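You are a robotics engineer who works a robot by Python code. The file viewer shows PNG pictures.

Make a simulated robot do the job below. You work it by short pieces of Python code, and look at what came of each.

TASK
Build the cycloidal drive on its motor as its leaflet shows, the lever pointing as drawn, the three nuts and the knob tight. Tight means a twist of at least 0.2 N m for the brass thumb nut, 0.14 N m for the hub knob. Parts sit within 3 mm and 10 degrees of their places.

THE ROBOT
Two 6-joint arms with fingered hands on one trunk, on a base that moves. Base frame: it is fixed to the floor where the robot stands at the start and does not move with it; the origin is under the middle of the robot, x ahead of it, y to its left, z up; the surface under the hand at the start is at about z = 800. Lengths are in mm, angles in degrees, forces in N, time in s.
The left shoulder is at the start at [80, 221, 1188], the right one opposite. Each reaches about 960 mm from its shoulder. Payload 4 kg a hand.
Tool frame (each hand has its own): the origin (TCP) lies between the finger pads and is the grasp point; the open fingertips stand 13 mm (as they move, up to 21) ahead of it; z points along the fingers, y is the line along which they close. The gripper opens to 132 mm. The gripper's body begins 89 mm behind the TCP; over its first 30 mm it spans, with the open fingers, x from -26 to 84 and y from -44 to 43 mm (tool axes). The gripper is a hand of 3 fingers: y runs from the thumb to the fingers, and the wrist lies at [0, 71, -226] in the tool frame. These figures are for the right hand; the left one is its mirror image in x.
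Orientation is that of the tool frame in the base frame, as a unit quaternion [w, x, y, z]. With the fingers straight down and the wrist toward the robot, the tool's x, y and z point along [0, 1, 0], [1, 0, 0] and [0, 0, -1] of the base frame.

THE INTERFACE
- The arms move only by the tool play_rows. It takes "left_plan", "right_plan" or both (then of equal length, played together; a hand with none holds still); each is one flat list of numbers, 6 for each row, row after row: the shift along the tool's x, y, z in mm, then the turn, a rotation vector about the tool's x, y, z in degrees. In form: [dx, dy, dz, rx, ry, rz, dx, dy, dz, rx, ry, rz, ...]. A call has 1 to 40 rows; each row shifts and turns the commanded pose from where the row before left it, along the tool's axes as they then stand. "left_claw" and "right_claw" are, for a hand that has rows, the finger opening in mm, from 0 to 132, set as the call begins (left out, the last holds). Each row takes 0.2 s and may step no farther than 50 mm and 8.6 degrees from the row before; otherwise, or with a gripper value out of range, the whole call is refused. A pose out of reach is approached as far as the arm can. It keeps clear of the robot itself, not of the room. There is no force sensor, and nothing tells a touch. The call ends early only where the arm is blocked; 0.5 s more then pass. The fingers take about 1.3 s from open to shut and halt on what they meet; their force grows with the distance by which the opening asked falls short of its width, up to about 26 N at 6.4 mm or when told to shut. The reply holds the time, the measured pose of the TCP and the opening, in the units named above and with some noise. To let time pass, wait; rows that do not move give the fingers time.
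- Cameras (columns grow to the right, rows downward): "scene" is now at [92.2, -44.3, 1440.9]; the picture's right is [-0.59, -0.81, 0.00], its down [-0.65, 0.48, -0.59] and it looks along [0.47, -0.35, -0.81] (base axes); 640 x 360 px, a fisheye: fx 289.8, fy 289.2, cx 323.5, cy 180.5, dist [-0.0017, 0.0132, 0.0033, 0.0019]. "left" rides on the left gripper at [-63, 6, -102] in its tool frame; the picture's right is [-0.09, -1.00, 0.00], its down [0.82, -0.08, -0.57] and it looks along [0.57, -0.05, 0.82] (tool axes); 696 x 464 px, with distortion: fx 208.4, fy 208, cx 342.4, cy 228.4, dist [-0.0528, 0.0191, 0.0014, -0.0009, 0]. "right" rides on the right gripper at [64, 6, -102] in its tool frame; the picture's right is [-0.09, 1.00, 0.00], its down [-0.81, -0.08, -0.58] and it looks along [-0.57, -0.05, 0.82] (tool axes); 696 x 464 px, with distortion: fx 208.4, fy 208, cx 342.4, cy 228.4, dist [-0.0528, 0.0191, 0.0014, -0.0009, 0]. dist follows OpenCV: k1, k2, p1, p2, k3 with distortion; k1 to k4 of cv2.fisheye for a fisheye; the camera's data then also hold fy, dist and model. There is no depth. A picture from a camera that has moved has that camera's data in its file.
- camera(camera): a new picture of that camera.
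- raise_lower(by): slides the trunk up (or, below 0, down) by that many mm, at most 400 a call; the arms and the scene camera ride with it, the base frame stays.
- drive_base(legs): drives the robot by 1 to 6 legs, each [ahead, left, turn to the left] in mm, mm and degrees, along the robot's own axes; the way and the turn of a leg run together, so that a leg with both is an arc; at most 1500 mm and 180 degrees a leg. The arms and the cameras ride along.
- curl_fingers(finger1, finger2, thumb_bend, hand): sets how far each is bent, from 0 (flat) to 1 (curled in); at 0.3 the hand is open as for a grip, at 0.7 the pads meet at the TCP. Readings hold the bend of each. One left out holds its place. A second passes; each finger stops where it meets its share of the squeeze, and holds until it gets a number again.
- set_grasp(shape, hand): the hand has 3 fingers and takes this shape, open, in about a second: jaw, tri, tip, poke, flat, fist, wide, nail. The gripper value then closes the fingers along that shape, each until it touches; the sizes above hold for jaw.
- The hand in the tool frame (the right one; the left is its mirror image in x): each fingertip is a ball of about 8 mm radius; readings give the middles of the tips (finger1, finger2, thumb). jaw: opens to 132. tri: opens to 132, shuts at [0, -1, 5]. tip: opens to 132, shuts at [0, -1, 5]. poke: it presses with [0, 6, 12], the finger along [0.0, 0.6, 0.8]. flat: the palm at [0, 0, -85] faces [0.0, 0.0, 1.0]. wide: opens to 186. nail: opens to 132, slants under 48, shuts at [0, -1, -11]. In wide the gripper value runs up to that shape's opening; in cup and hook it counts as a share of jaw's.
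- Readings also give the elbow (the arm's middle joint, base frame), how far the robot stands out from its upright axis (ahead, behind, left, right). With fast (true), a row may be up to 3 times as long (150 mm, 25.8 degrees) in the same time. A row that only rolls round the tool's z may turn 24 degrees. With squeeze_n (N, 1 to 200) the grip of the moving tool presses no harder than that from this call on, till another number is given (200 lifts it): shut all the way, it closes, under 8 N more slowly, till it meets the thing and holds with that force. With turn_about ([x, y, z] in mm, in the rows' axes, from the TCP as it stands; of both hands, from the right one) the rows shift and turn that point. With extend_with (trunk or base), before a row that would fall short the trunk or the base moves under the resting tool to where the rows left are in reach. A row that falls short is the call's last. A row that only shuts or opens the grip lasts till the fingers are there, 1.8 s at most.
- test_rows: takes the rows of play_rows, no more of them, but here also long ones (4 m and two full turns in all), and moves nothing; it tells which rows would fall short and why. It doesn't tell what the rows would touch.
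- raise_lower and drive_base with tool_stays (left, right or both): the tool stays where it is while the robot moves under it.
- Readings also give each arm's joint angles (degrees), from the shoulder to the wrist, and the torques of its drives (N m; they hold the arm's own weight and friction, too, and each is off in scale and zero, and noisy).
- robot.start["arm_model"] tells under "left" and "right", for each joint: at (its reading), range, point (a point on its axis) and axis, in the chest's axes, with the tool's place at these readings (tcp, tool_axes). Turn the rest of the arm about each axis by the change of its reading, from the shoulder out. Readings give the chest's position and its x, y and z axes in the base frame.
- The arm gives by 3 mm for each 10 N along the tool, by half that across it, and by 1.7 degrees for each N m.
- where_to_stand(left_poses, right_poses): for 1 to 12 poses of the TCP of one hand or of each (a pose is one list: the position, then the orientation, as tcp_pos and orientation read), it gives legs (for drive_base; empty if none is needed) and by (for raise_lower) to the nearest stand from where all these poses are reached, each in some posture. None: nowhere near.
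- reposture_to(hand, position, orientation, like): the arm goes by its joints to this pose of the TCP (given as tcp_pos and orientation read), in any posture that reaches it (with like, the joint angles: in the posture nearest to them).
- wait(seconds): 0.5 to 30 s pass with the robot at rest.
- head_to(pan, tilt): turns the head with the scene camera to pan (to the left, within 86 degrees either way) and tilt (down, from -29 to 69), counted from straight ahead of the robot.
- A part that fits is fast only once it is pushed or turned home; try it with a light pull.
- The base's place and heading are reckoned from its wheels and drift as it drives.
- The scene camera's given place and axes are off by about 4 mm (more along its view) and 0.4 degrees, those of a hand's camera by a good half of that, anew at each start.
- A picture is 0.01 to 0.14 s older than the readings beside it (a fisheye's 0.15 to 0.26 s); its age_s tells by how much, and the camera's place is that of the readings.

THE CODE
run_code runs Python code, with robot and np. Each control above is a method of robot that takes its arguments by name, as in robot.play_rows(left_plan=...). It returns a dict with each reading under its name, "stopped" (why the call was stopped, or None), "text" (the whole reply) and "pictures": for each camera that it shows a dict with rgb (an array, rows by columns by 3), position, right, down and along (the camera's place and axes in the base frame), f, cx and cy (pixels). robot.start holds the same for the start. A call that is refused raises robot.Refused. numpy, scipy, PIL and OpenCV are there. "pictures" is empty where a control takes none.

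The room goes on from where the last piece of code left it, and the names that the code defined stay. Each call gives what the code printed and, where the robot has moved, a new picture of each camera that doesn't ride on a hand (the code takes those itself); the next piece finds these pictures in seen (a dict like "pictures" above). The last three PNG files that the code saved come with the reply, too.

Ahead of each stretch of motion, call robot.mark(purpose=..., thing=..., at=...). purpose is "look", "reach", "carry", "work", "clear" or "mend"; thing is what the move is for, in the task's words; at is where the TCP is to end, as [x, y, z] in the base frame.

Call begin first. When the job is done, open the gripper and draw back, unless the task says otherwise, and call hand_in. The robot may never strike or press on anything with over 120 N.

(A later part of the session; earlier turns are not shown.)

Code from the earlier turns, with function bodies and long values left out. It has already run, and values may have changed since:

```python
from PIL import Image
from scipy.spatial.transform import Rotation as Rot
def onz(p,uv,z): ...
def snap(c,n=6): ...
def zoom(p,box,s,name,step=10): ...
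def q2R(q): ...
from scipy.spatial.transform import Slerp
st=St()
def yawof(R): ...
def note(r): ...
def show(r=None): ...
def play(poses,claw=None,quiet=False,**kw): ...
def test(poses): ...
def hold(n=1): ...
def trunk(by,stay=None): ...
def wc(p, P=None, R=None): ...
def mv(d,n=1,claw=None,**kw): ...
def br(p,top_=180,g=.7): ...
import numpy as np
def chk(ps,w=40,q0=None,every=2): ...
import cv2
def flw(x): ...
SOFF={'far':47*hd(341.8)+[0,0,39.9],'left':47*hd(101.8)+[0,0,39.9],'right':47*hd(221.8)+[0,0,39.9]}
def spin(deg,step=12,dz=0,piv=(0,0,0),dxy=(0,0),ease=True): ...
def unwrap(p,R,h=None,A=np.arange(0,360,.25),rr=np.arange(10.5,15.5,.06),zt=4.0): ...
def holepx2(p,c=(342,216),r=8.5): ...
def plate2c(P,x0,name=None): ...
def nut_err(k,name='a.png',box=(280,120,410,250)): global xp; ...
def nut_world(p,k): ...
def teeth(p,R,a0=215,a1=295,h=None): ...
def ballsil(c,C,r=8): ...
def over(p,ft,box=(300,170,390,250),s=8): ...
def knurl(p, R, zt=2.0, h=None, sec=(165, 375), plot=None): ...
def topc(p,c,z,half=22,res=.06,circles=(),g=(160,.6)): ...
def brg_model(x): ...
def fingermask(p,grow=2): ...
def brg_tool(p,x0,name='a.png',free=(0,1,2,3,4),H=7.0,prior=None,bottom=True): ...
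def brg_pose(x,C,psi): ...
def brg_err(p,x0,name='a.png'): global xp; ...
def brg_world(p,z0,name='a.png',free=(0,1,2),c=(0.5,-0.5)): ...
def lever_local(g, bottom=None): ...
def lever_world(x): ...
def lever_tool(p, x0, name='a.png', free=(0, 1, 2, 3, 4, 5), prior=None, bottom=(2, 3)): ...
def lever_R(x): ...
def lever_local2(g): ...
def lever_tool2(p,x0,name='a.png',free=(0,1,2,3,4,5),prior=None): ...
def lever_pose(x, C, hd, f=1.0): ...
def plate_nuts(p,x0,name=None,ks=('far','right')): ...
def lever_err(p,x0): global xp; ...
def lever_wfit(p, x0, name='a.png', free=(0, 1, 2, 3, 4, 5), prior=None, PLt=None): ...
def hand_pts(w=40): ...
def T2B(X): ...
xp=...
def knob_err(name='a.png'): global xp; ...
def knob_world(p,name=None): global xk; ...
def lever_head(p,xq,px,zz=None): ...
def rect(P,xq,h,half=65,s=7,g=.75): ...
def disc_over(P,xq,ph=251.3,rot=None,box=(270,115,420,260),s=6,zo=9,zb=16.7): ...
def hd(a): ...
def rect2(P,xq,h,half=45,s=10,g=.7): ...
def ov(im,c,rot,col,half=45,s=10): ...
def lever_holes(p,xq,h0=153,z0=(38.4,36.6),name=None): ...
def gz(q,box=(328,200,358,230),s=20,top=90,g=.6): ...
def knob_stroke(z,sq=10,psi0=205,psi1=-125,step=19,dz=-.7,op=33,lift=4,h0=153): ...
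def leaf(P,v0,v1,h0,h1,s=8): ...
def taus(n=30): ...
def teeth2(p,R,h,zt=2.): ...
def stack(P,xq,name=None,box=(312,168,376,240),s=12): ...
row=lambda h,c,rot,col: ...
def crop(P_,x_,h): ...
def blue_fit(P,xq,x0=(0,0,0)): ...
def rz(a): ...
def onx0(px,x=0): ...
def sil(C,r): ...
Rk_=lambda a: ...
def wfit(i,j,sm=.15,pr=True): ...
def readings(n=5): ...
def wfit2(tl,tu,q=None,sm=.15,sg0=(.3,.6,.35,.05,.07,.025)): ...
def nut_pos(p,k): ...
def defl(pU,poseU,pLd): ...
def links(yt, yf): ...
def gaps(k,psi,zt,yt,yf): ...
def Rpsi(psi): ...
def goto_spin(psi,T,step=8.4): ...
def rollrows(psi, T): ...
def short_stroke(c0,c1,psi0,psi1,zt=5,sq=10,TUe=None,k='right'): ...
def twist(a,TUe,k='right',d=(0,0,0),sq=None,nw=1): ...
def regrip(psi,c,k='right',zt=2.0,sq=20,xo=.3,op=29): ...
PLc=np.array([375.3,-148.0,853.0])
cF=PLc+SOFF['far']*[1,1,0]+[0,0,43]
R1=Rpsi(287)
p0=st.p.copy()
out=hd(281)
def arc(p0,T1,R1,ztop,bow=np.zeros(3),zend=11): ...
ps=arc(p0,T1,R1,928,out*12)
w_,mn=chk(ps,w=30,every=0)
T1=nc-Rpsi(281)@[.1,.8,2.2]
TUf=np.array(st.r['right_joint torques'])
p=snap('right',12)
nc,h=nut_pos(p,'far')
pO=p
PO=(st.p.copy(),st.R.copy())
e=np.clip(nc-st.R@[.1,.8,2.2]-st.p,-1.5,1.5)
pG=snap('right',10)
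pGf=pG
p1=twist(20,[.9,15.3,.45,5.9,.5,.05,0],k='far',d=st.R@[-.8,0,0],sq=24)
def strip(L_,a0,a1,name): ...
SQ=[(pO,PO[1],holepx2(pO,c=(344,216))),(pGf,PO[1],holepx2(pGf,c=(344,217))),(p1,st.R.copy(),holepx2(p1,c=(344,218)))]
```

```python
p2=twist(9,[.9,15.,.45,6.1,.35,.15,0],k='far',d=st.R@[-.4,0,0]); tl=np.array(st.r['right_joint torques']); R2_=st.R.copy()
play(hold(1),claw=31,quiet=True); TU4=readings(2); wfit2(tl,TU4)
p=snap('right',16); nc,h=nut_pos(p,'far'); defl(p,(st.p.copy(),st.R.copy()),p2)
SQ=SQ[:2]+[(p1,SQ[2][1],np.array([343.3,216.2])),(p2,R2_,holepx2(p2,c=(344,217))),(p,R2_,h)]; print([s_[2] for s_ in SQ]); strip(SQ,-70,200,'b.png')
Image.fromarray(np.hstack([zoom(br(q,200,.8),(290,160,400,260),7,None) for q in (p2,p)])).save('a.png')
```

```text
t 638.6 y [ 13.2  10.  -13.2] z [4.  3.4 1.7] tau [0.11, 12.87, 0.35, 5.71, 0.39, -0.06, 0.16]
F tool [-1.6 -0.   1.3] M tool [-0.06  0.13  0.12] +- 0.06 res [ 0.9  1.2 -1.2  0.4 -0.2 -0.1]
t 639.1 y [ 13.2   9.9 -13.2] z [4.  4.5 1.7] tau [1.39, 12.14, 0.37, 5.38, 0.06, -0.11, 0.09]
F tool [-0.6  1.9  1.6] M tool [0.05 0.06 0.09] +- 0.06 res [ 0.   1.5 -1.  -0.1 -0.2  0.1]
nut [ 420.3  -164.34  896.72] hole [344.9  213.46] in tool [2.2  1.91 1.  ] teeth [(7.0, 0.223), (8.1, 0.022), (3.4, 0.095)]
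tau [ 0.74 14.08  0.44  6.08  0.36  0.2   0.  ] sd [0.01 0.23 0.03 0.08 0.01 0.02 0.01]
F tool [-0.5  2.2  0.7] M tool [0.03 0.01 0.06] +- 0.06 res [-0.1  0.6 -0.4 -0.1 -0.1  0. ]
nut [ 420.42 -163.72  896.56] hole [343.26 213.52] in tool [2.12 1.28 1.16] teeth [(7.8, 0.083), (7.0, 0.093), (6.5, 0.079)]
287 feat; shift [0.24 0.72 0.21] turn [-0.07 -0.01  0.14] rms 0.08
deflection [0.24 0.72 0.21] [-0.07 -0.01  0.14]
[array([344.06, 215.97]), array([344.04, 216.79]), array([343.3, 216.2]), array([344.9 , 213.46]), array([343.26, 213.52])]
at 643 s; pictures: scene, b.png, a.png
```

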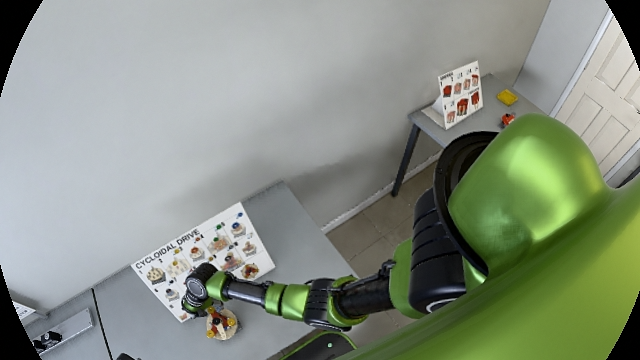

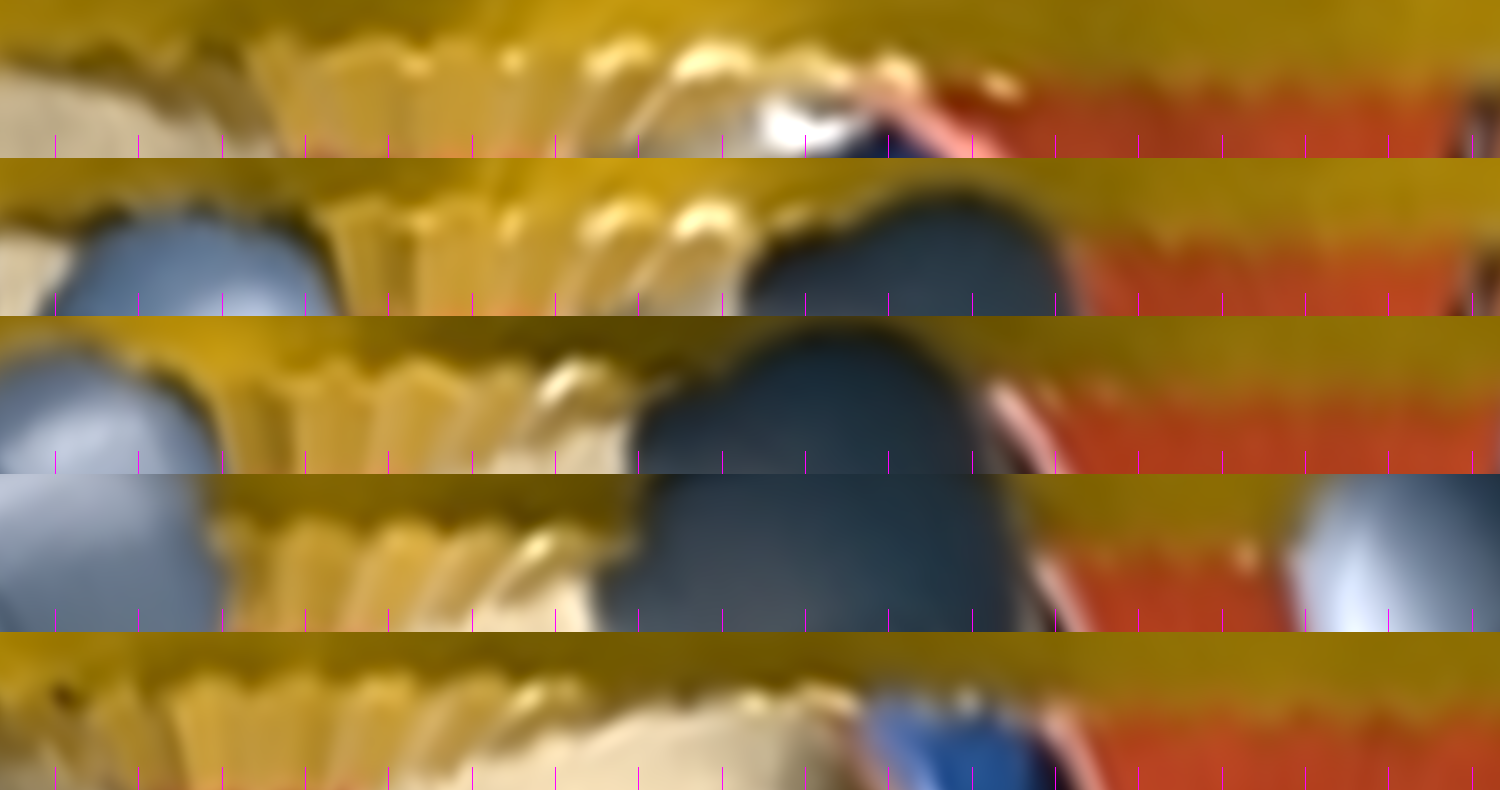

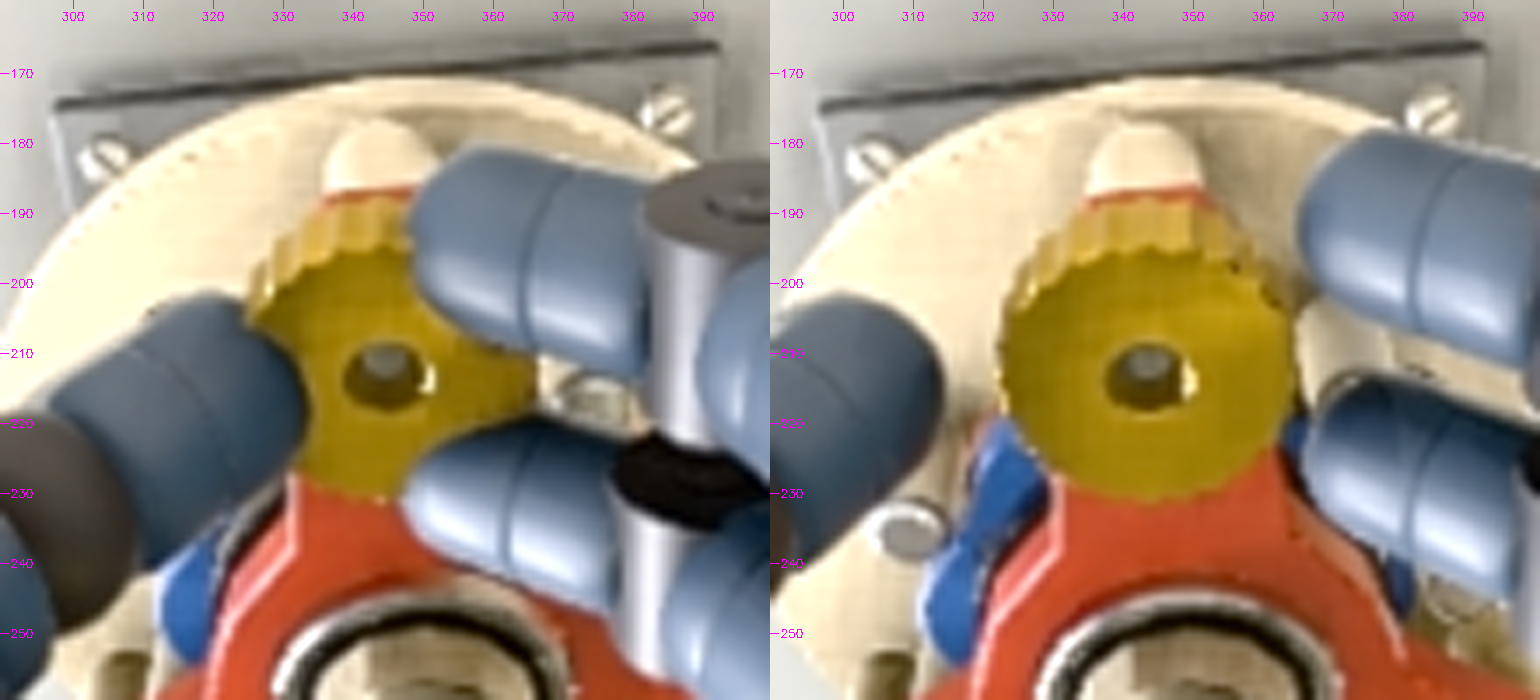

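```python
wfit2([0.49,13.02,0.5,5.9,0.72,-0.27,0.41],[.75,14.6,.45,5.95,.42,.1,0],np.array(st.log[-7]['right_joint angles'])); print([round(yawof(q2R(l_['right_orientation']))) for l_ in st.log[-8:]])
cL=np.array([374.8,-148.3,853.6])+SOFF['left']*[1,1,0]+[0,0,43]; print([(a_,gaps('left',a_,1.2,24,23),gaps('left',a_,1.2,17,15)) for a_ in (16,12,350)])
R1=Rpsi(13); T1=cL-R1@[.1,.8,1.3]; p0=st.p.copy(); da=(13-yawof(st.R))%360; out=hd(42)
ps=[]; prof=[(0,p0[2]+7,0),(0,p0[2]+16,4),(0,p0[2]+24,12),(.04,926,20)]+[(f,928,20+8.3*(i+1)) for i,f in enumerate(np.linspace(.12,.9,9))]+[(.96,927,102.5),(1,922,110.5),(1,915,118),(1,T1[2]+11,da)]
for f,z,a in prof: ps.append((np.r_[(p0+(T1-p0)*f+out*12*4*f*(1-f))[:2],z],Rot.from_rotvec([0,0,np.radians(a)]).as_matrix()@st.R))
print(da,test(ps)[:200]); w_,mn=chk(ps,w=31,every=3)
print(test(ps+[(T1,R1)]+[(T1,Rpsi(13-8*k)) for k in range(1,5)])[:200])
```

```text
F tool [-2.6  0.7 -1.3] M tool [0.05 0.03 0.25] +- 0.06 res [-0.2  1.  -0.7 -0.1 -0.1  0.1]
[281, 262, 261, 252, 252, 252, 252, 252]
[(16, [24, 5], [20, 8]), (12, [22, 6], [18, 9]), (350, [12, 12], [10, 11])]
121.0 every row is in reach
right fingertips at the last pose, as now bent (base frame): [[384.0, -90.0, 905.0], [389.0, -113.0, 906.0], [339.0, -112.0, 907.0]]
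0 [448. -25. 905.] 270 [-42.  15.  67.  34. -57. 121.] e 0.0 j 1 [65, 158, 297]
3 [446. -21. 926.] 290 [-41.  18.  66.  39. -72. 103.] e 0.0 j 7 [71, 150, 294]
6 [431.  -3. 928.] 315 [-43.  24.  57.  40. -84.  84.] e 0.0 j 6 [81, 142, 298]
9 [411.   9. 928.] 340 [-46.  30.  49.  37. -95.  65.] e 0.0 j 6 [98, 145, 302]
12 [387.  15. 928.] 365 [ -50.   33.   42.   29. -104.   46.] e 0.0 j 6 [121, 162, 322]
15 [378.  15. 915.] 28 [ -54.   39.   29.   17. -105.   25.] e 0.0 j 8 [120, 170, 339]
16 [378.  15. 909.] 31 [ -54.   42.   23.   15. -102.   22.] e 0.0 j 6 [117, 169, 341]
min {'hand': np.float64(65.0), 'arm': np.float64(142.0), 'wall': np.float64(293.0)} worst 0.0
every row is in reach
right fingertips at the last pose, as now bent (base frame): [[389.0, -103.0, 894.0], [382.0, -125.0, 895.0], [340.0, -98.0, 895.0]]
at 643 s; pictures: scene
```

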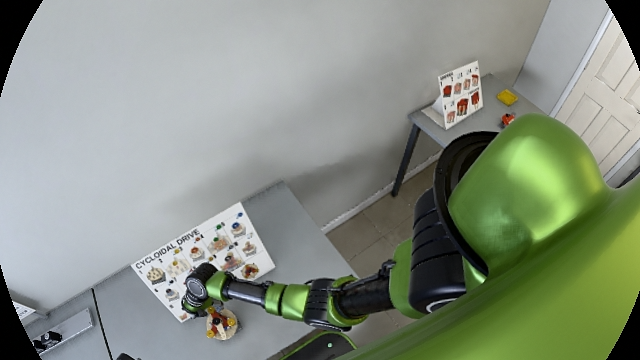

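```python
robot.mark(purpose='reach',thing='brass thumb nut',at=[float(v) for v in T1])
play(ps,claw=30); p=snap('right',12); nc,h=nut_pos(p,'left'); zoom(br(p,200,.8),(230,120,440,300),5,'a.png')
T1=nc-st.R@[.1,.8,1.4]; print(T1-st.p); print(test(goto_spin(12,T1,.4))[:100]); chk([(T1,st.R)],w=30,every=1)
```

```text
t 646.3 stop None tcp [ 363.5 -106.9  910.9] d [-0.9 -4.3  2. ] drot [-0.09  0.07 -0.34] yaw 12.7 w 29.3 q [-53.6, 39.5, 0.0, 28.6, 15.4, -105.2, 22.5] tau [0.13, 19.65, 0.34, 4.47, 0.14, -0.52, -0.06] chest [-36.7, -190.9, 1566.0]
nut [ 364.76 -102.04  897.39] hole [341.84 207.57] in tool [ 0.45  0.44 11.51] teeth [(4.7, 0.161), (4.7, 0.173), (4.9, 0.188)]
[ -0.43   0.26 -10.11]
every row is in reach
right fingertips at the last pose, as now bent (base frame): [[384.0, -89.0, 8
0 [378.  15. 899.] 31 [-54.  47.  12.  15. -96.  20.] e 1.9 j 16 [113, 166, 343]
min {'hand': np.float64(113.0), 'arm': np.float64(166.0), 'wall': np.float64(343.0)} worst 1.9
at 646 s; pictures: scene, a.png
```

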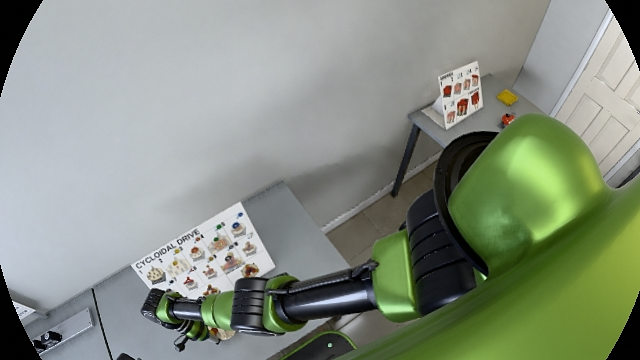

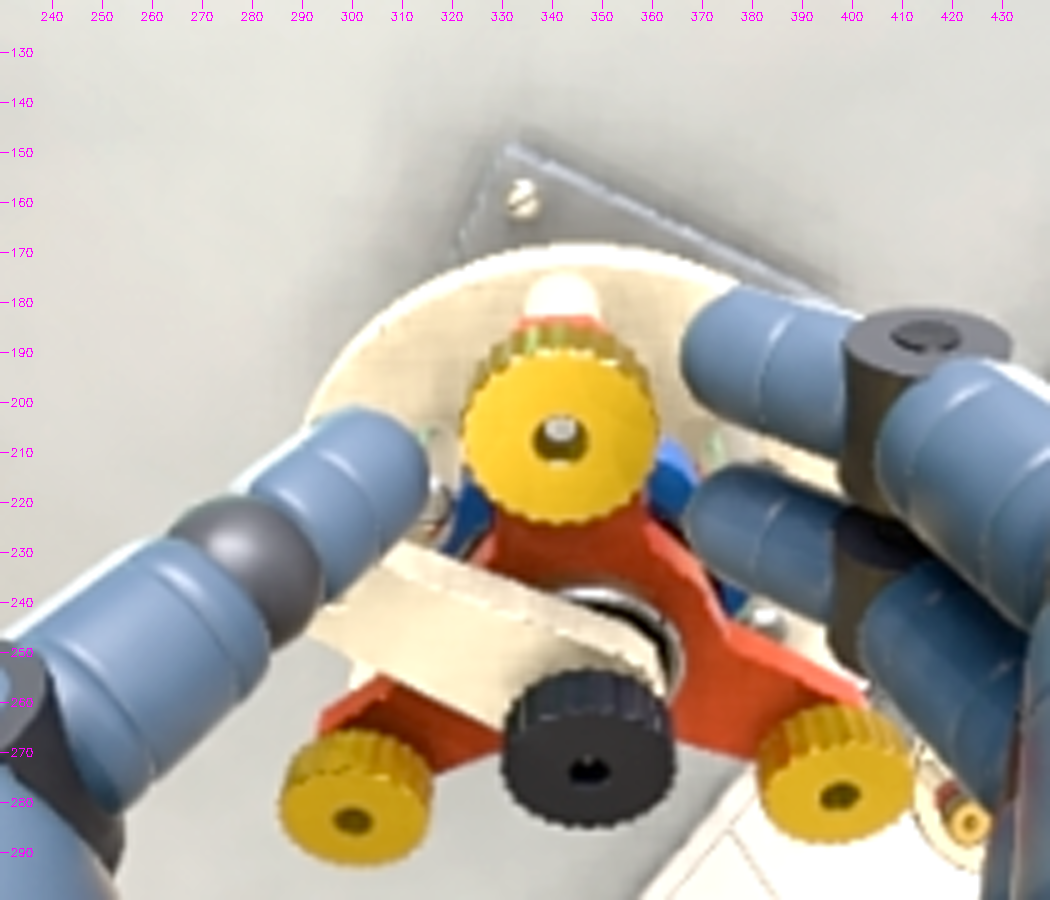

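```python
trunk(-10); TUl=np.array(st.r['right_joint torques'])
p=snap('right',12); nc,h=nut_pos(p,'left'); pO=p; PO=(st.p.copy(),st.R.copy()); e=np.clip(nc-st.R@[.1,.8,1.4]-st.p,-2,2)
robot.mark(purpose='work',thing='brass thumb nut',at=[float(v) for v in st.p+e])
play([(st.p+e,st.R.copy())]*2,claw=0,squeeze_n=19); print('shift',e.round(1),st.r['right_fingertips']); wfit2(st.r['right_joint torques'],TUl); snap('right',6); pG=snap('right',10); ncG,hG=nut_pos(pG,'left')
Image.fromarray(np.hstack([zoom(br(q,200,.8),(270,150,400,280),6,None) for q in (p,pG)])).save('a.png')
```

```text
t 647.0 stop None tcp [ 363.9 -107.6  900.3] d [-0.5 -5.   1.4] drot [-0.09  0.07 -0.5 ] yaw 12.5 w 29.3 q [-53.6, 40.3, 0.0, 26.5, 15.3, -104.0, 22.2] tau [0.89, 19.61, 0.37, 4.6, 0.16, -0.51, -0.04] chest [-37.9, -191.4, 1556.8]
nut [ 364.34 -102.5   896.27] hole [341.21 216.16] in tool [ 0.09 -0.08  2.63] teeth [(4.9, 0.265), (5.4, 0.237), (5.0, 0.272)]
t 648.0 stop None tcp [ 362.3 -107.1  898.2] d [-1.3 -4.3  0.5] drot [-0.09  0.07 -0.5 ] yaw 12.5 w 17.7 q [-53.6, 39.9, 0.0, 27.0, 15.3, -104.1, 22.3] tau [0.5, 19.94, 0.55, 4.35, 0.23, -0.68, -0.03] chest [-38.2, -191.5, 1557.0]
shift [-0.9 -0.2 -1.2] [[11.6, 16.3, 5.2], [-12.1, 17.8, 6.2], [-0.3, -17.7, 3.3]]
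F tool [ 0.3 -0.7 -0.7] M tool [-0.01 -0.06 -0.01] +- 0.05 res [ 0.3 -0.6  0.6  0.1 -0.  -0.1]
nut [ 364.92 -102.72  895.1 ] hole [344.17 216.97] in tool [-0.25  1.32  2.57] teeth [(4.7, 0.238), (5.2, 0.23), (4.2, 0.233)]
at 648 s; pictures: scene, a.png
```

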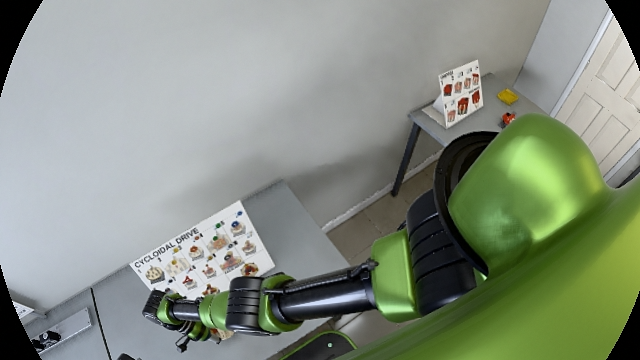

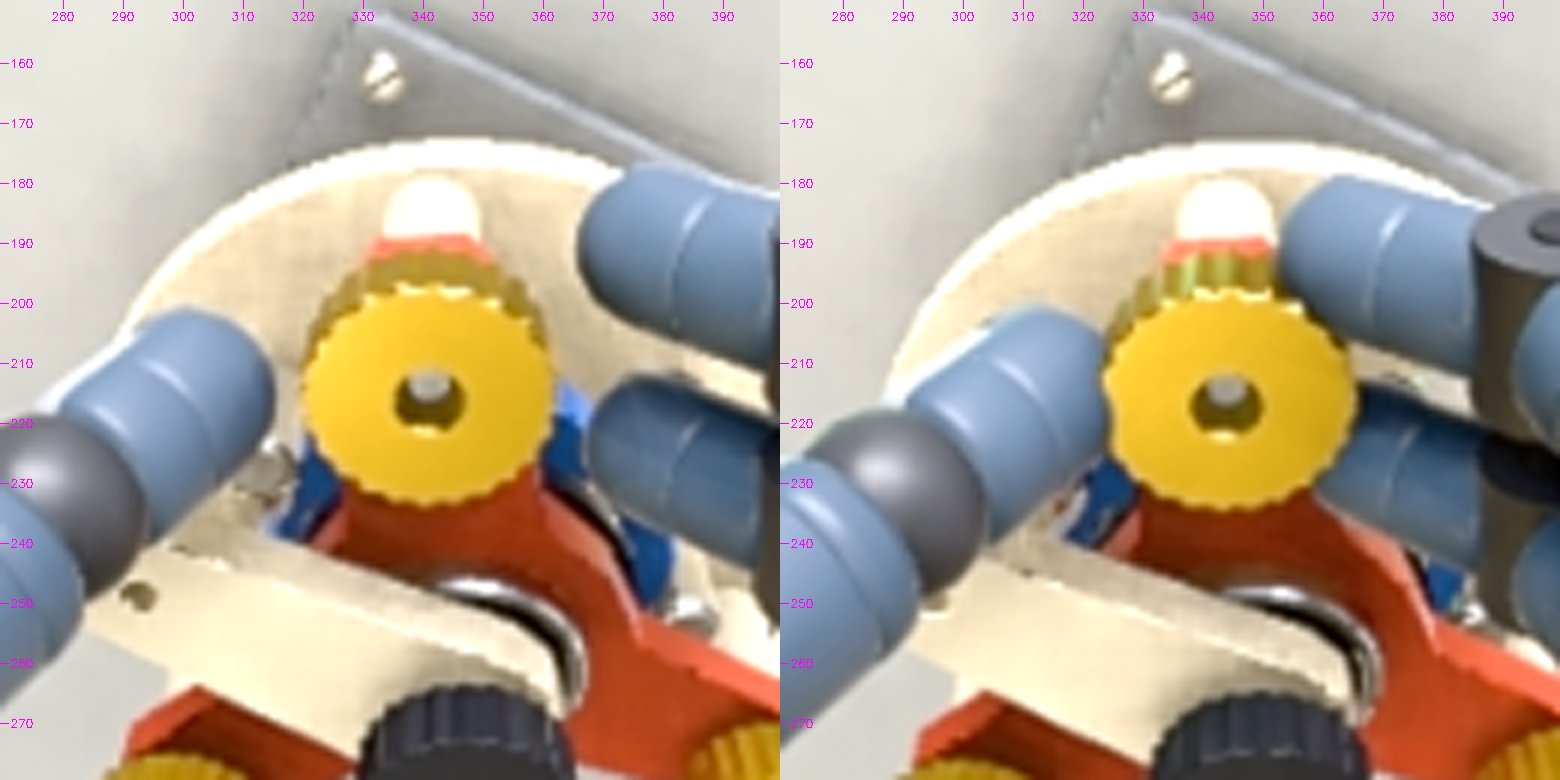

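```python
p1=twist(20,[.8,18.9,.45,4.7,.28,-.45,-.01],k='left',d=st.R@[-.8,0,.4],sq=24); tl1=np.array(st.r['right_joint torques'])
zoom(br(p1,200,.8),(270,150,400,280),7,'a.png')
```

```text
t 652.1 y [  7.   15.4 -12.1] z [1.6 3.6 1.1] tau [4.59, 16.33, 0.46, 4.02, -1.38, -0.53, 0.55]
F tool [-6.2  3.7  2.1] M tool [0.04 0.09 0.05] +- 0.07 res [-0.6  1.1 -1.  -0.3  0.1  0.1]
t 652.6 y [-1.1 17.2 -9.8] z [-1.9  5.   0.5] tau [6.76, 15.71, 0.51, 3.77, -2.49, -0.07, 0.8]
F tool [-8.6  7.4  4.8] M tool [0.02 0.07 0.06] +- 0.08 res [-0.5  1.1 -1.  -0.3  0.   0.1]
nut [ 367.93 -106.91  892.39] hole [345.21 219.73] in tool [-3.09  4.59  4.88] teeth [(4.1, 0.363), (4.6, 1.299), (7.0, 0.151)]
at 653 s; pictures: scene, a.png
```

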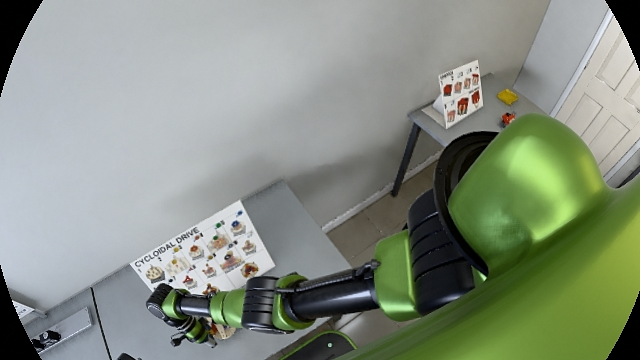

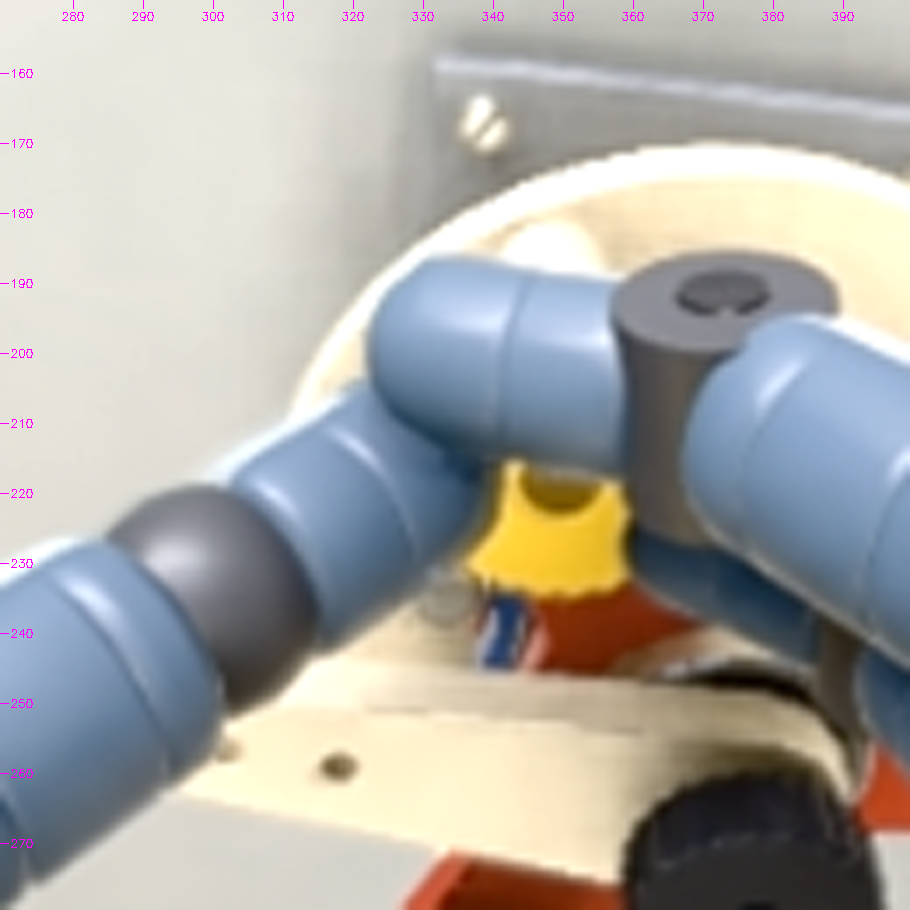

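```python
robot.mark(purpose='mend',thing='brass thumb nut',at=[float(v) for v in st.p])
play(hold(1),claw=30); TU5=readings(2); print(wfit2(tl1,TU5))
p=snap('right',16); nc,h=nut_pos(p,'left'); pO=p; PO=(st.p.copy(),st.R.copy()); lever_holes(p,plate2c(wc(p),xp),158)
zoom(br(p,200,.8),(270,150,400,280),7,'a.png')
```

```text
t 654.5 stop None tcp [ 356.  -101.1  900.8] d [-7.7  2.2  3.5] drot [0.19 0.48 0.68] yaw 353.7 w 29.5 q [-52.0, 34.6, 0.0, 37.0, 26.1, -103.1, 39.5] tau [11.91, 19.3, 0.45, 6.03, -4.44, 1.58, 1.21] chest [-41.8, -189.2, 1557.4]
tau [13.16 20.24  0.45  5.7  -4.84  2.18  1.16] sd [0.17 0.03 0.05 0.1  0.04 0.04 0.01]
F tool [  2.6 -13.5  -2.9] M tool [-0.07 -0.07 -0.22] +- 0.08 res [ 0.8  0.8 -1.1  0.4 -0.  -0.1]
[-13.09   4.11   3.08  -0.08  -0.07   0.22]
nut [ 371.99 -107.    897.19] hole [361.5  211.91] in tool [-2.68  8.63  0.08] teeth [(3.8, 0.469), (3.6, 1.25), (1.1, 0.24)]
score 25 [[324.8, 259.3], [308.2, 256.5]]
hole r 41.9 z 47.9 heading 140.0
hole r 54.0 z 50.0 heading 140.8
at 656 s; pictures: scene, a.png
```

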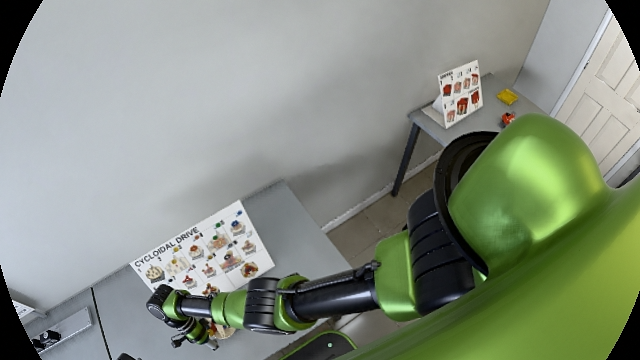

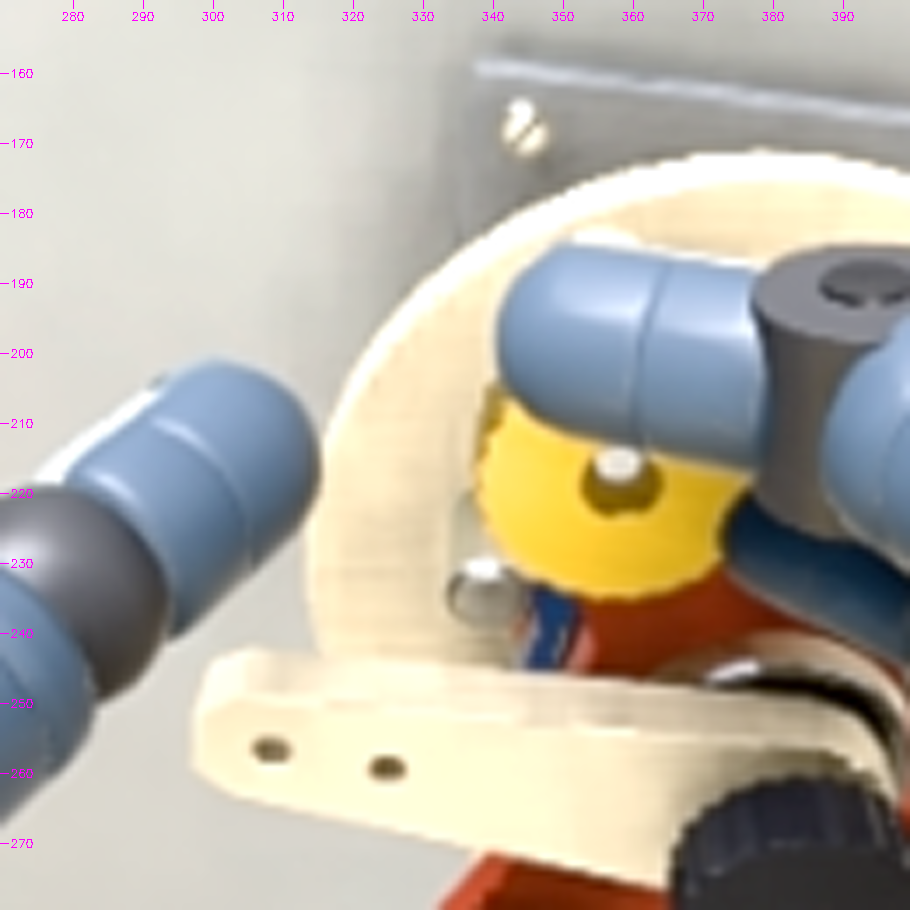

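```python
P=wc(p); xq=plate2c(P,np.r_[382,-153,854,55]); xn_=plate_nuts(p,xq,None,ks=('far','right')); print(xq.round(2))
for u,r_ in (((324.8,259.3),41.9),((308.2,256.5),54)):
    v=np.ravel(onz(P,np.array(u),xn_[2]+41.5))-xn_[:3]; print(round(np.degrees(np.arctan2(v[1],v[0])),1),round(np.linalg.norm(v[:2]),1))
print(st.r['right_fingertips'],st.r['right_bend'],[ (l_['right_bend']) for l_ in st.log[-6:]])
wfit2(TU5,[.8,18.9,.45,4.7,.28,-.45,-.01])
zoom(br(p,200,.8),(240,140,450,320),5,'a.png')
```

```text
fit [ 382.34 -154.73  849.48   -1.17   42.66] sd [0.04 0.07 0.21 0.11 0.18] n [159] med 0.1
[ 382.38 -154.84  849.14   55.  ]
156.9 42.1
156.4 54.0
[[11.8, 9.1, -1.1], [-11.7, 26.9, 5.5], [0.0, -24.4, 3.9]] [0.71, 0.59, 0.61] [[0.65, 0.64, 0.64], [0.71, 0.66, 0.66], [0.76, 0.65, 0.66], [0.72, 0.59, 0.61], [0.71, 0.58, 0.61], [0.71, 0.59, 0.61]]
F tool [-11.2  20.8   7.9] M tool [0.04 0.07 0.24] +- 0.12 res [-1.   0.1  0.  -0.6  0.1  0.2]
at 656 s; pictures: a.png
```

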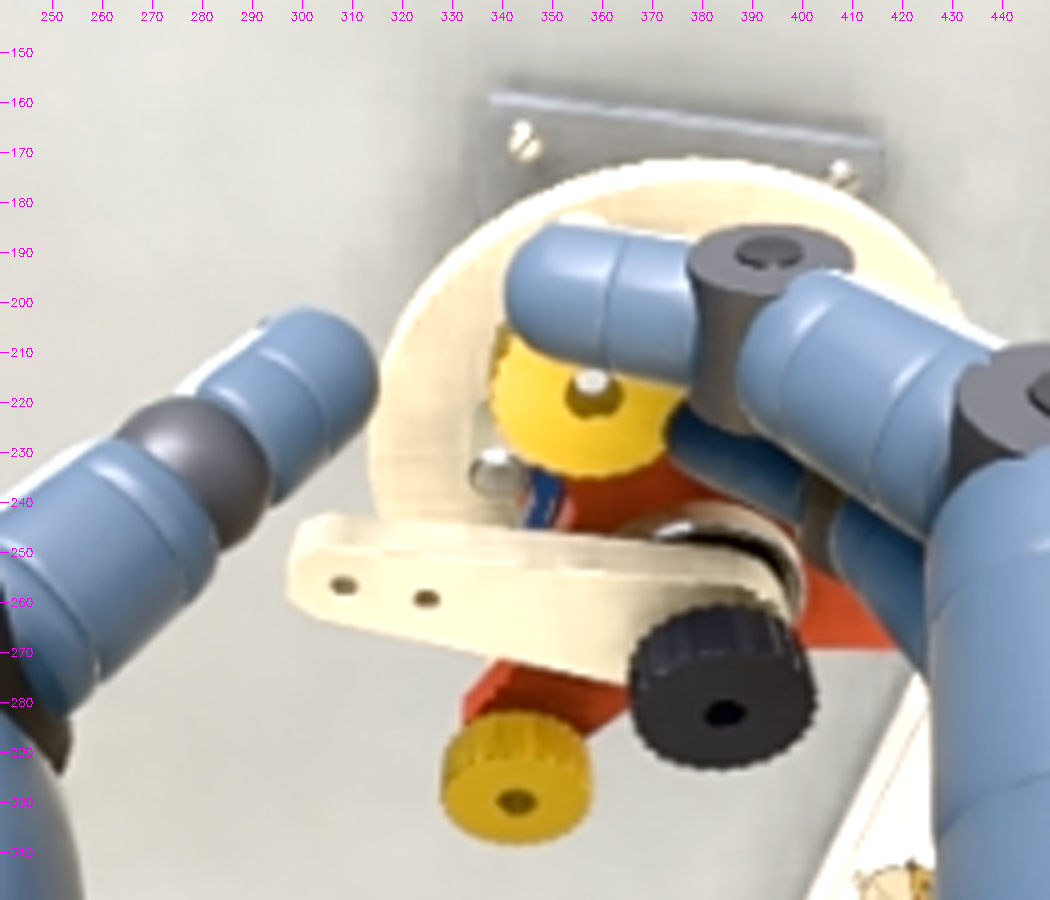

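```python
d_=st.R@[4,0,-9]; robot.mark(purpose='mend',thing='brass thumb nut',at=[float(v) for v in st.p+d_])
mv(d_,4); print(st.r['right_fingertips']); wfit2(st.r['right_joint torques'],[.8,18.9,.45,4.7,.28,-.45,-.01])
p=snap('right',16); nc,h=nut_pos(p,'left'); zoom(br(p,200,.8),(250,140,420,300),6,'a.png')
```

```text
t 657.3 stop None tcp [ 354.8 -101.1  905. ] d [-9.4 -1.8 -1.3] drot [0.   1.38 0.51] yaw 353.5 w 29.4 q [-52.1, 34.6, 0.0, 37.5, 26.5, -104.1, 40.2] tau [10.63, 29.0, 0.51, 10.55, -3.31, 1.69, 0.78] chest [-39.9, -189.4, 1556.7]
[[11.9, 10.1, 1.3], [-11.7, 26.9, 5.5], [0.0, -24.4, 3.9]]
F tool [-6.7 19.4 -7.6] M tool [0.01 0.03 0.24] +- 0.1 res [-0.3  0.4 -0.4 -0.1  0.   0. ]
nut [ 374.14 -104.02  901.77] hole [367.57 219.08] in tool [-3.47 10.4   4.5 ] teeth [(7.5, 0.288), (0.7, 0.133), (7.3, 0.412)]
at 658 s; pictures: scene, a.png
```

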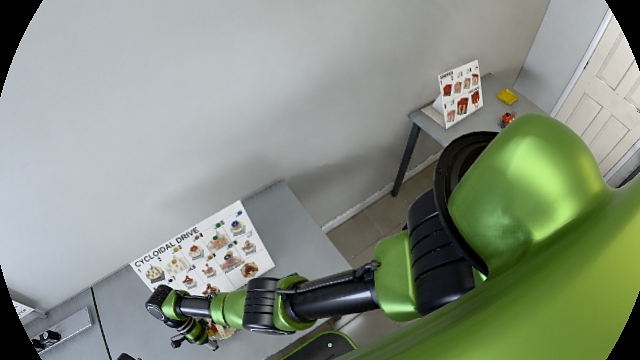

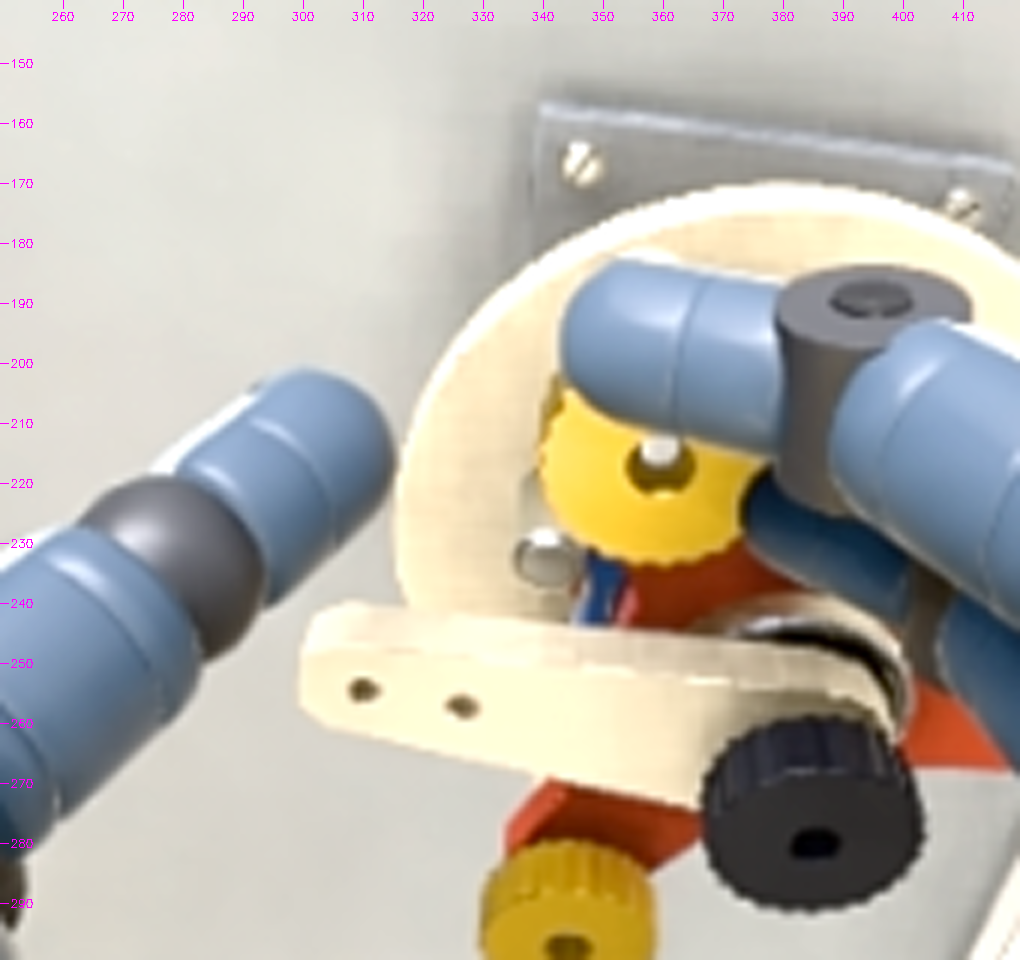

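```python
r_=robot.curl_fingers(finger1=.62,finger2=.5,hand='right'); note(r_); show(); print(st.r['right_fingertips'],st.r['right_bend']); wfit2(st.r['right_joint torques'],[.8,18.9,.45,4.7,.28,-.45,-.01])
p=snap('right',16); nc,h=nut_pos(p,'left'); zoom(br(p,200,.8),(250,140,420,300),6,'a.png')
```

```text
t 661.2 stop None tcp [ 364.3 -104.1  907.3] d [ 0.1 -4.8  1. ] drot [-0.23  0.26 -0.13] yaw 352.9 w 31.9 q [-51.9, 34.8, 0.0, 38.1, 25.8, -103.8, 40.6] tau [0.47, 18.03, 0.48, 5.27, 0.35, -0.54, 0.06] chest [-36.3, -191.7, 1558.1]
[[11.8, 21.3, 5.5], [-11.8, 41.7, 5.9], [0.0, -24.4, 3.9]] [0.62, 0.5, 0.61]
F tool [ 0.  -0.7 -0.5] M tool [-0.07 -0.04  0.06] +- 0.05 res [ 0.4  1.4 -1.7  0.1  0.  -0.1]
nut [ 364.41 -102.48  895.43] hole [342.75 213.76] in tool [-3.12  0.56 10.84] teeth [(8.5, 0.271), (6.6, 0.192), (8.4, 0.264)]
at 661 s; pictures: scene, a.png
```

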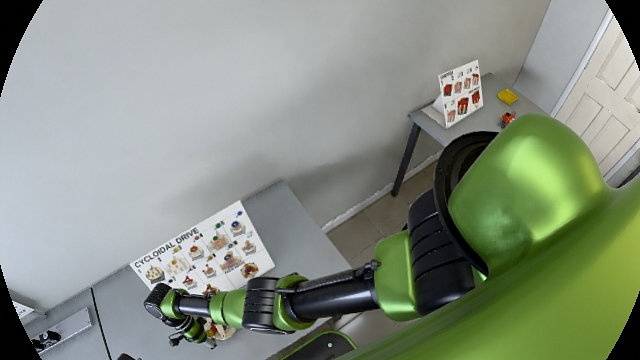

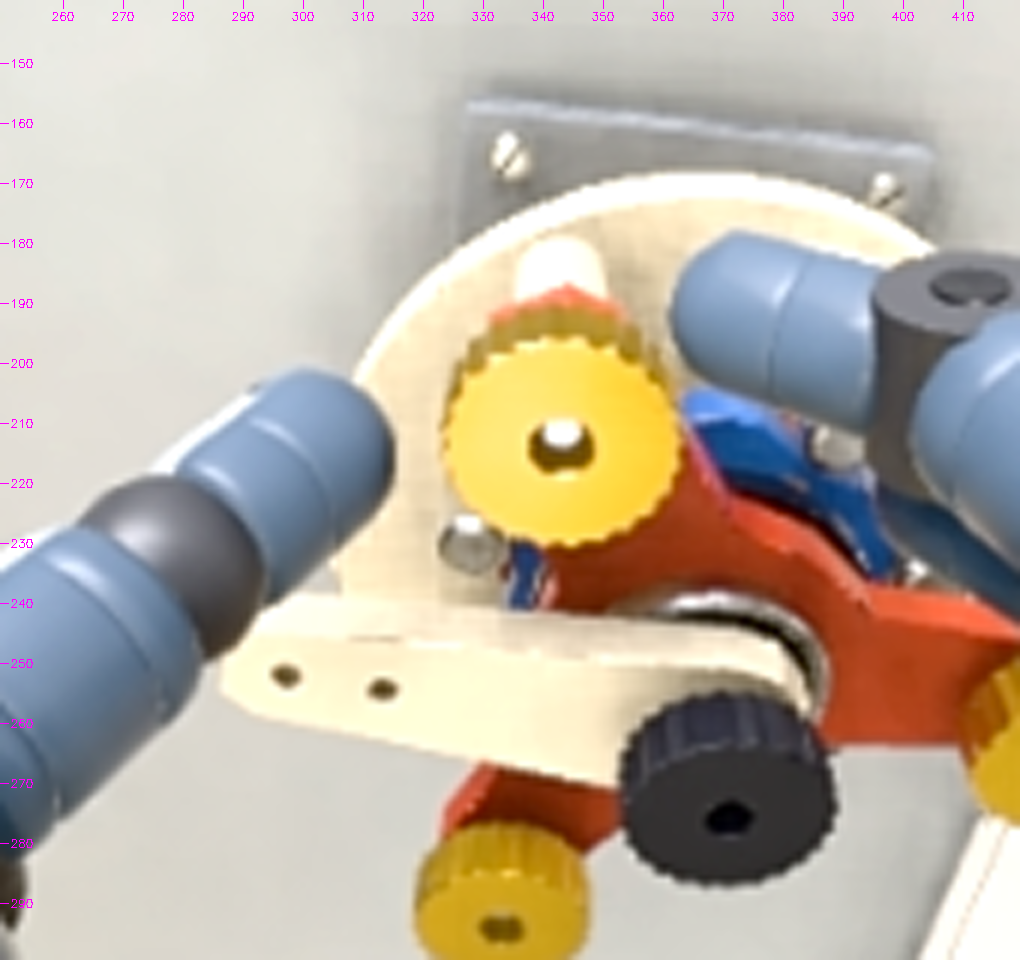

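```python
TU353=np.array(st.r['right_joint torques']); T1=np.array([364.6,-102.5,895.6])-Rpsi(15)@[.3,.8,1.2]
robot.mark(purpose='reach',thing='brass thumb nut',at=[float(v) for v in T1])
ps=spin(22,5.5,dz=T1[2]-st.p[2],dxy=(T1-st.p)[:2]); ps=[(np.r_[ps[min(i+2,len(ps)-1)][0][:2],P_[2]],R_) for i,(P_,R_) in enumerate(ps)]; print(test(ps)[:40],gaps('left',15,1.2,24,23))
play(ps,claw=29); TUl=np.array(st.r['right_joint torques'])
p=snap('right',12); nc,h=nut_pos(p,'left'); pO=p; PO=(st.p.copy(),st.R.copy()); e=np.clip(nc-st.R@[.3,.8,1.2]-st.p,-2,2)
robot.mark(purpose='work',thing='brass thumb nut',at=[float(v) for v in st.p+e])
play([(st.p+e,st.R.copy())]*2,claw=0,squeeze_n=18); print('shift',e.round(1),st.r['right_fingertips']); wfit2(st.r['right_joint torques'],TUl); snap('right',6); pG=snap('right',10); ncG,hG=nut_pos(pG,'left')
Image.fromarray(np.hstack([zoom(br(q,200,.8),(270,150,400,280),6,None) for q in (p,pG)])).save('a.png')
```

```text
every row is in reach
right fingertips a [23, 5]
t 662.9 stop None tcp [ 363.5 -106.2  897.7] d [-0.4 -3.2  0.9] drot [-0.02  0.16 -0.3 ] yaw 14.7 w 30.2 q [-53.8, 41.2, 0.0, 24.3, 14.1, -103.3, 20.1] tau [0.38, 20.08, 0.52, 4.4, 0.13, -0.62, -0.02] chest [-36.3, -191.2, 1558.1]
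nut [ 364.56 -103.21  895.47] hole [342.82 217.97] in tool [-0.38  0.58  1.33] teeth [(7.2, 0.253), (7.0, 0.248), (6.7, 0.246)]
t 664.2 stop None tcp [ 361.4 -109.5  898.5] d [-2.5 -5.8  1.8] drot [-0.04  0.32 -0.21] yaw 14.8 w 17.9 q [-53.7, 41.4, 0.0, 24.1, 14.0, -103.4, 19.9] tau [-0.18, 19.8, 0.41, 4.68, 0.48, 0.47, -0.24] chest [-38.1, -192.6, 1557.0]
shift [-0.  -0.7 -0.1] [[11.8, 14.6, 4.5], [-12.1, 11.3, 2.7], [-0.8, -12.5, 2.5]]
F tool [2.6 2.6 4.8] M tool [0.01 0.04 0.07] +- 0.05 res [-0.2  0.1 -0.1 -0.   0.   0. ]
nut [ 365.05 -101.45  895.12] hole [344.3  214.46] in tool [1.88 1.73 1.55] teeth [(14.2, 0.358), (0.4, 0.241), (1.4, 0.189)]
at 665 s; pictures: scene, a.png
```

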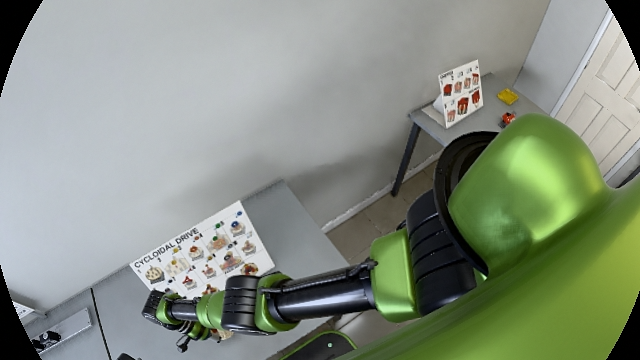

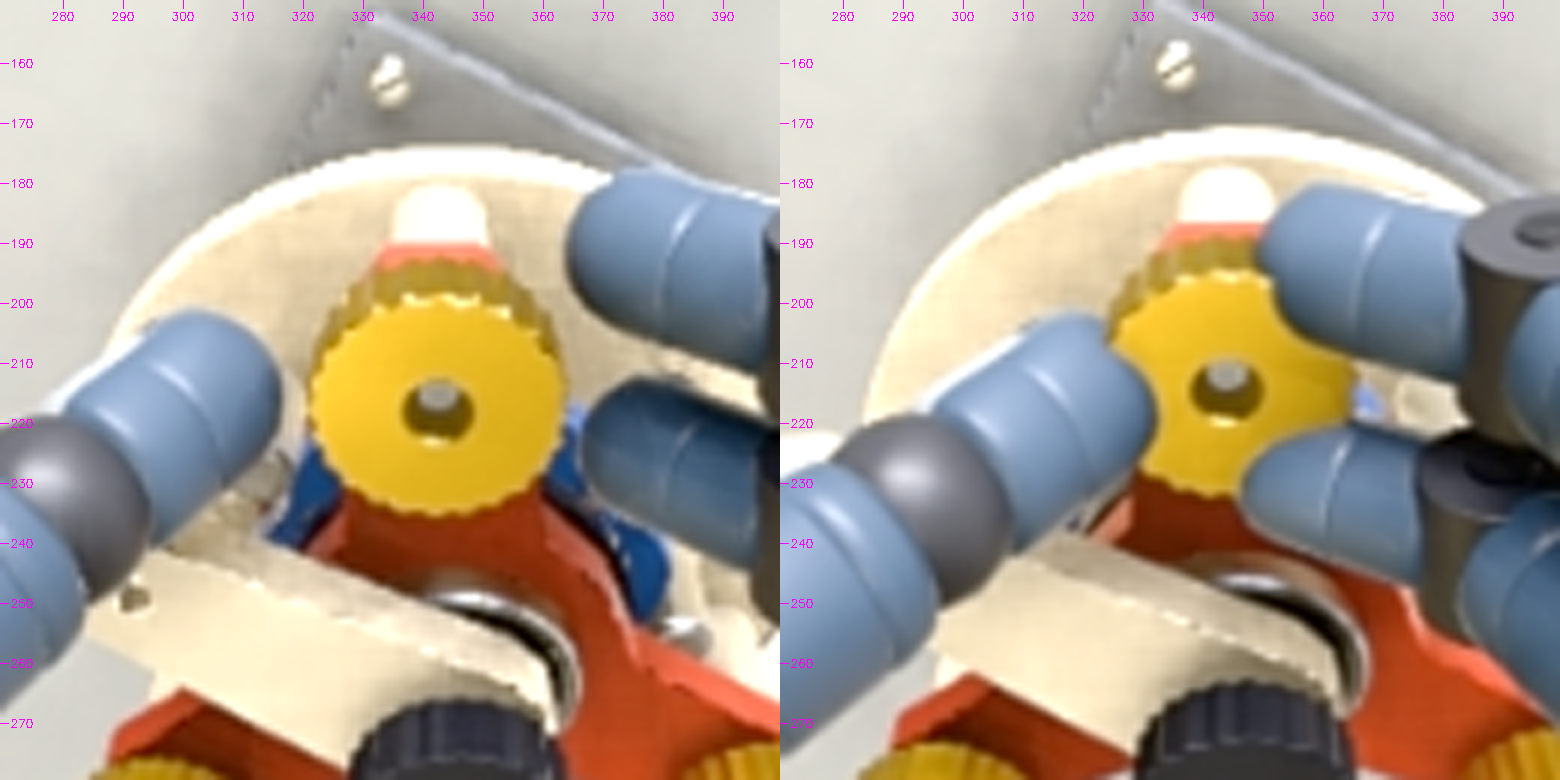

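```python
def base_l(psi):
    f=((psi-353)%360)/22; return np.array([.75,18.6,.45,5.0,.33,-.48,0])*(1-f)+np.array([.75,19.9,.45,4.45,.14,-.56,-.01])*f
SQ=[(pO,PO[1],np.array([342.82,217.97])),(pG,st.R.copy(),hG)]
p1=twist(10,base_l(5),k='left',d=st.R@[-.3,0,0]); SQ.append((p1,st.R.copy(),holepx2(p1,c=(344,216))))
ft=np.array(st.r['right_fingertips'])
if ft[0,1]>8:
    p2=twist(10,base_l(355),k='left',d=st.R@[-.5,0,0]); SQ.append((p2,st.R.copy(),holepx2(p2,c=(344,216))))
strip(SQ,200,330,'b.png')
Image.fromarray(np.hstack([zoom(br(q[0],200,.8),(290,160,400,270),6,None) for q in SQ[2:]])).save('a.png')
```

```text
t 668.2 y [ 17.2   0.2 -11.3] z [ 4.5 -1.5  0.8] tau [-2.77, 23.67, 0.51, 7.01, 1.67, 1.1, -0.8]
F tool [9.3 2.7 1.2] M tool [-0.06 -0.15 -0.04] +- 0.07 res [ 1.  -0.5  0.3  0.4 -0.1 -0.3]
t 668.8 y [ 17.2  -2.6 -11.3] z [ 4.5 -1.7  0.8] tau [-2.46, 22.52, 0.34, 7.62, 1.56, 1.25, -0.82]
F tool [9.1 3.2 2.1] M tool [-0.08 -0.11 -0.05] +- 0.07 res [ 0.8  1.  -1.4  0.3  0.  -0.2]
nut [ 364.   -103.02  897.13] hole [341.38 218.68] in tool [ 0.83  0.15 -0.46] teeth [(2.5, 0.324), (4.2, 0.037), (14.5, 0.573)]
t 671.6 y [ 17.2  -1.6 -11.4] z [ 4.5 -1.2  2.3] tau [0.12, 21.24, 0.59, 6.87, 0.81, 1.34, -0.49]
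F tool [6.1 4.1 3.6] M tool [-0.    0.01  0.12] +- 0.06 res [-0.   0.5 -0.5 -0.   0.   0. ]
t 672.1 y [ 17.2  -1.6 -11.4] z [ 4.5 -1.2  2.3] tau [0.2, 21.61, 0.55, 6.8, 0.76, 1.28, -0.5]
F tool [5.8 4.2 3.2] M tool [0.   0.01 0.07] +- 0.06 res [-0.1  0.1 -0.1 -0.   0.   0. ]
nut [367.57 -99.34 896.17] hole [352.34 214.88] in tool [5.18 3.17 0.5 ] teeth [(0.5, 0.412), (10.0, 1.333), (5.3, 0.56)]
at 672 s; pictures: scene, b.png, a.png
```

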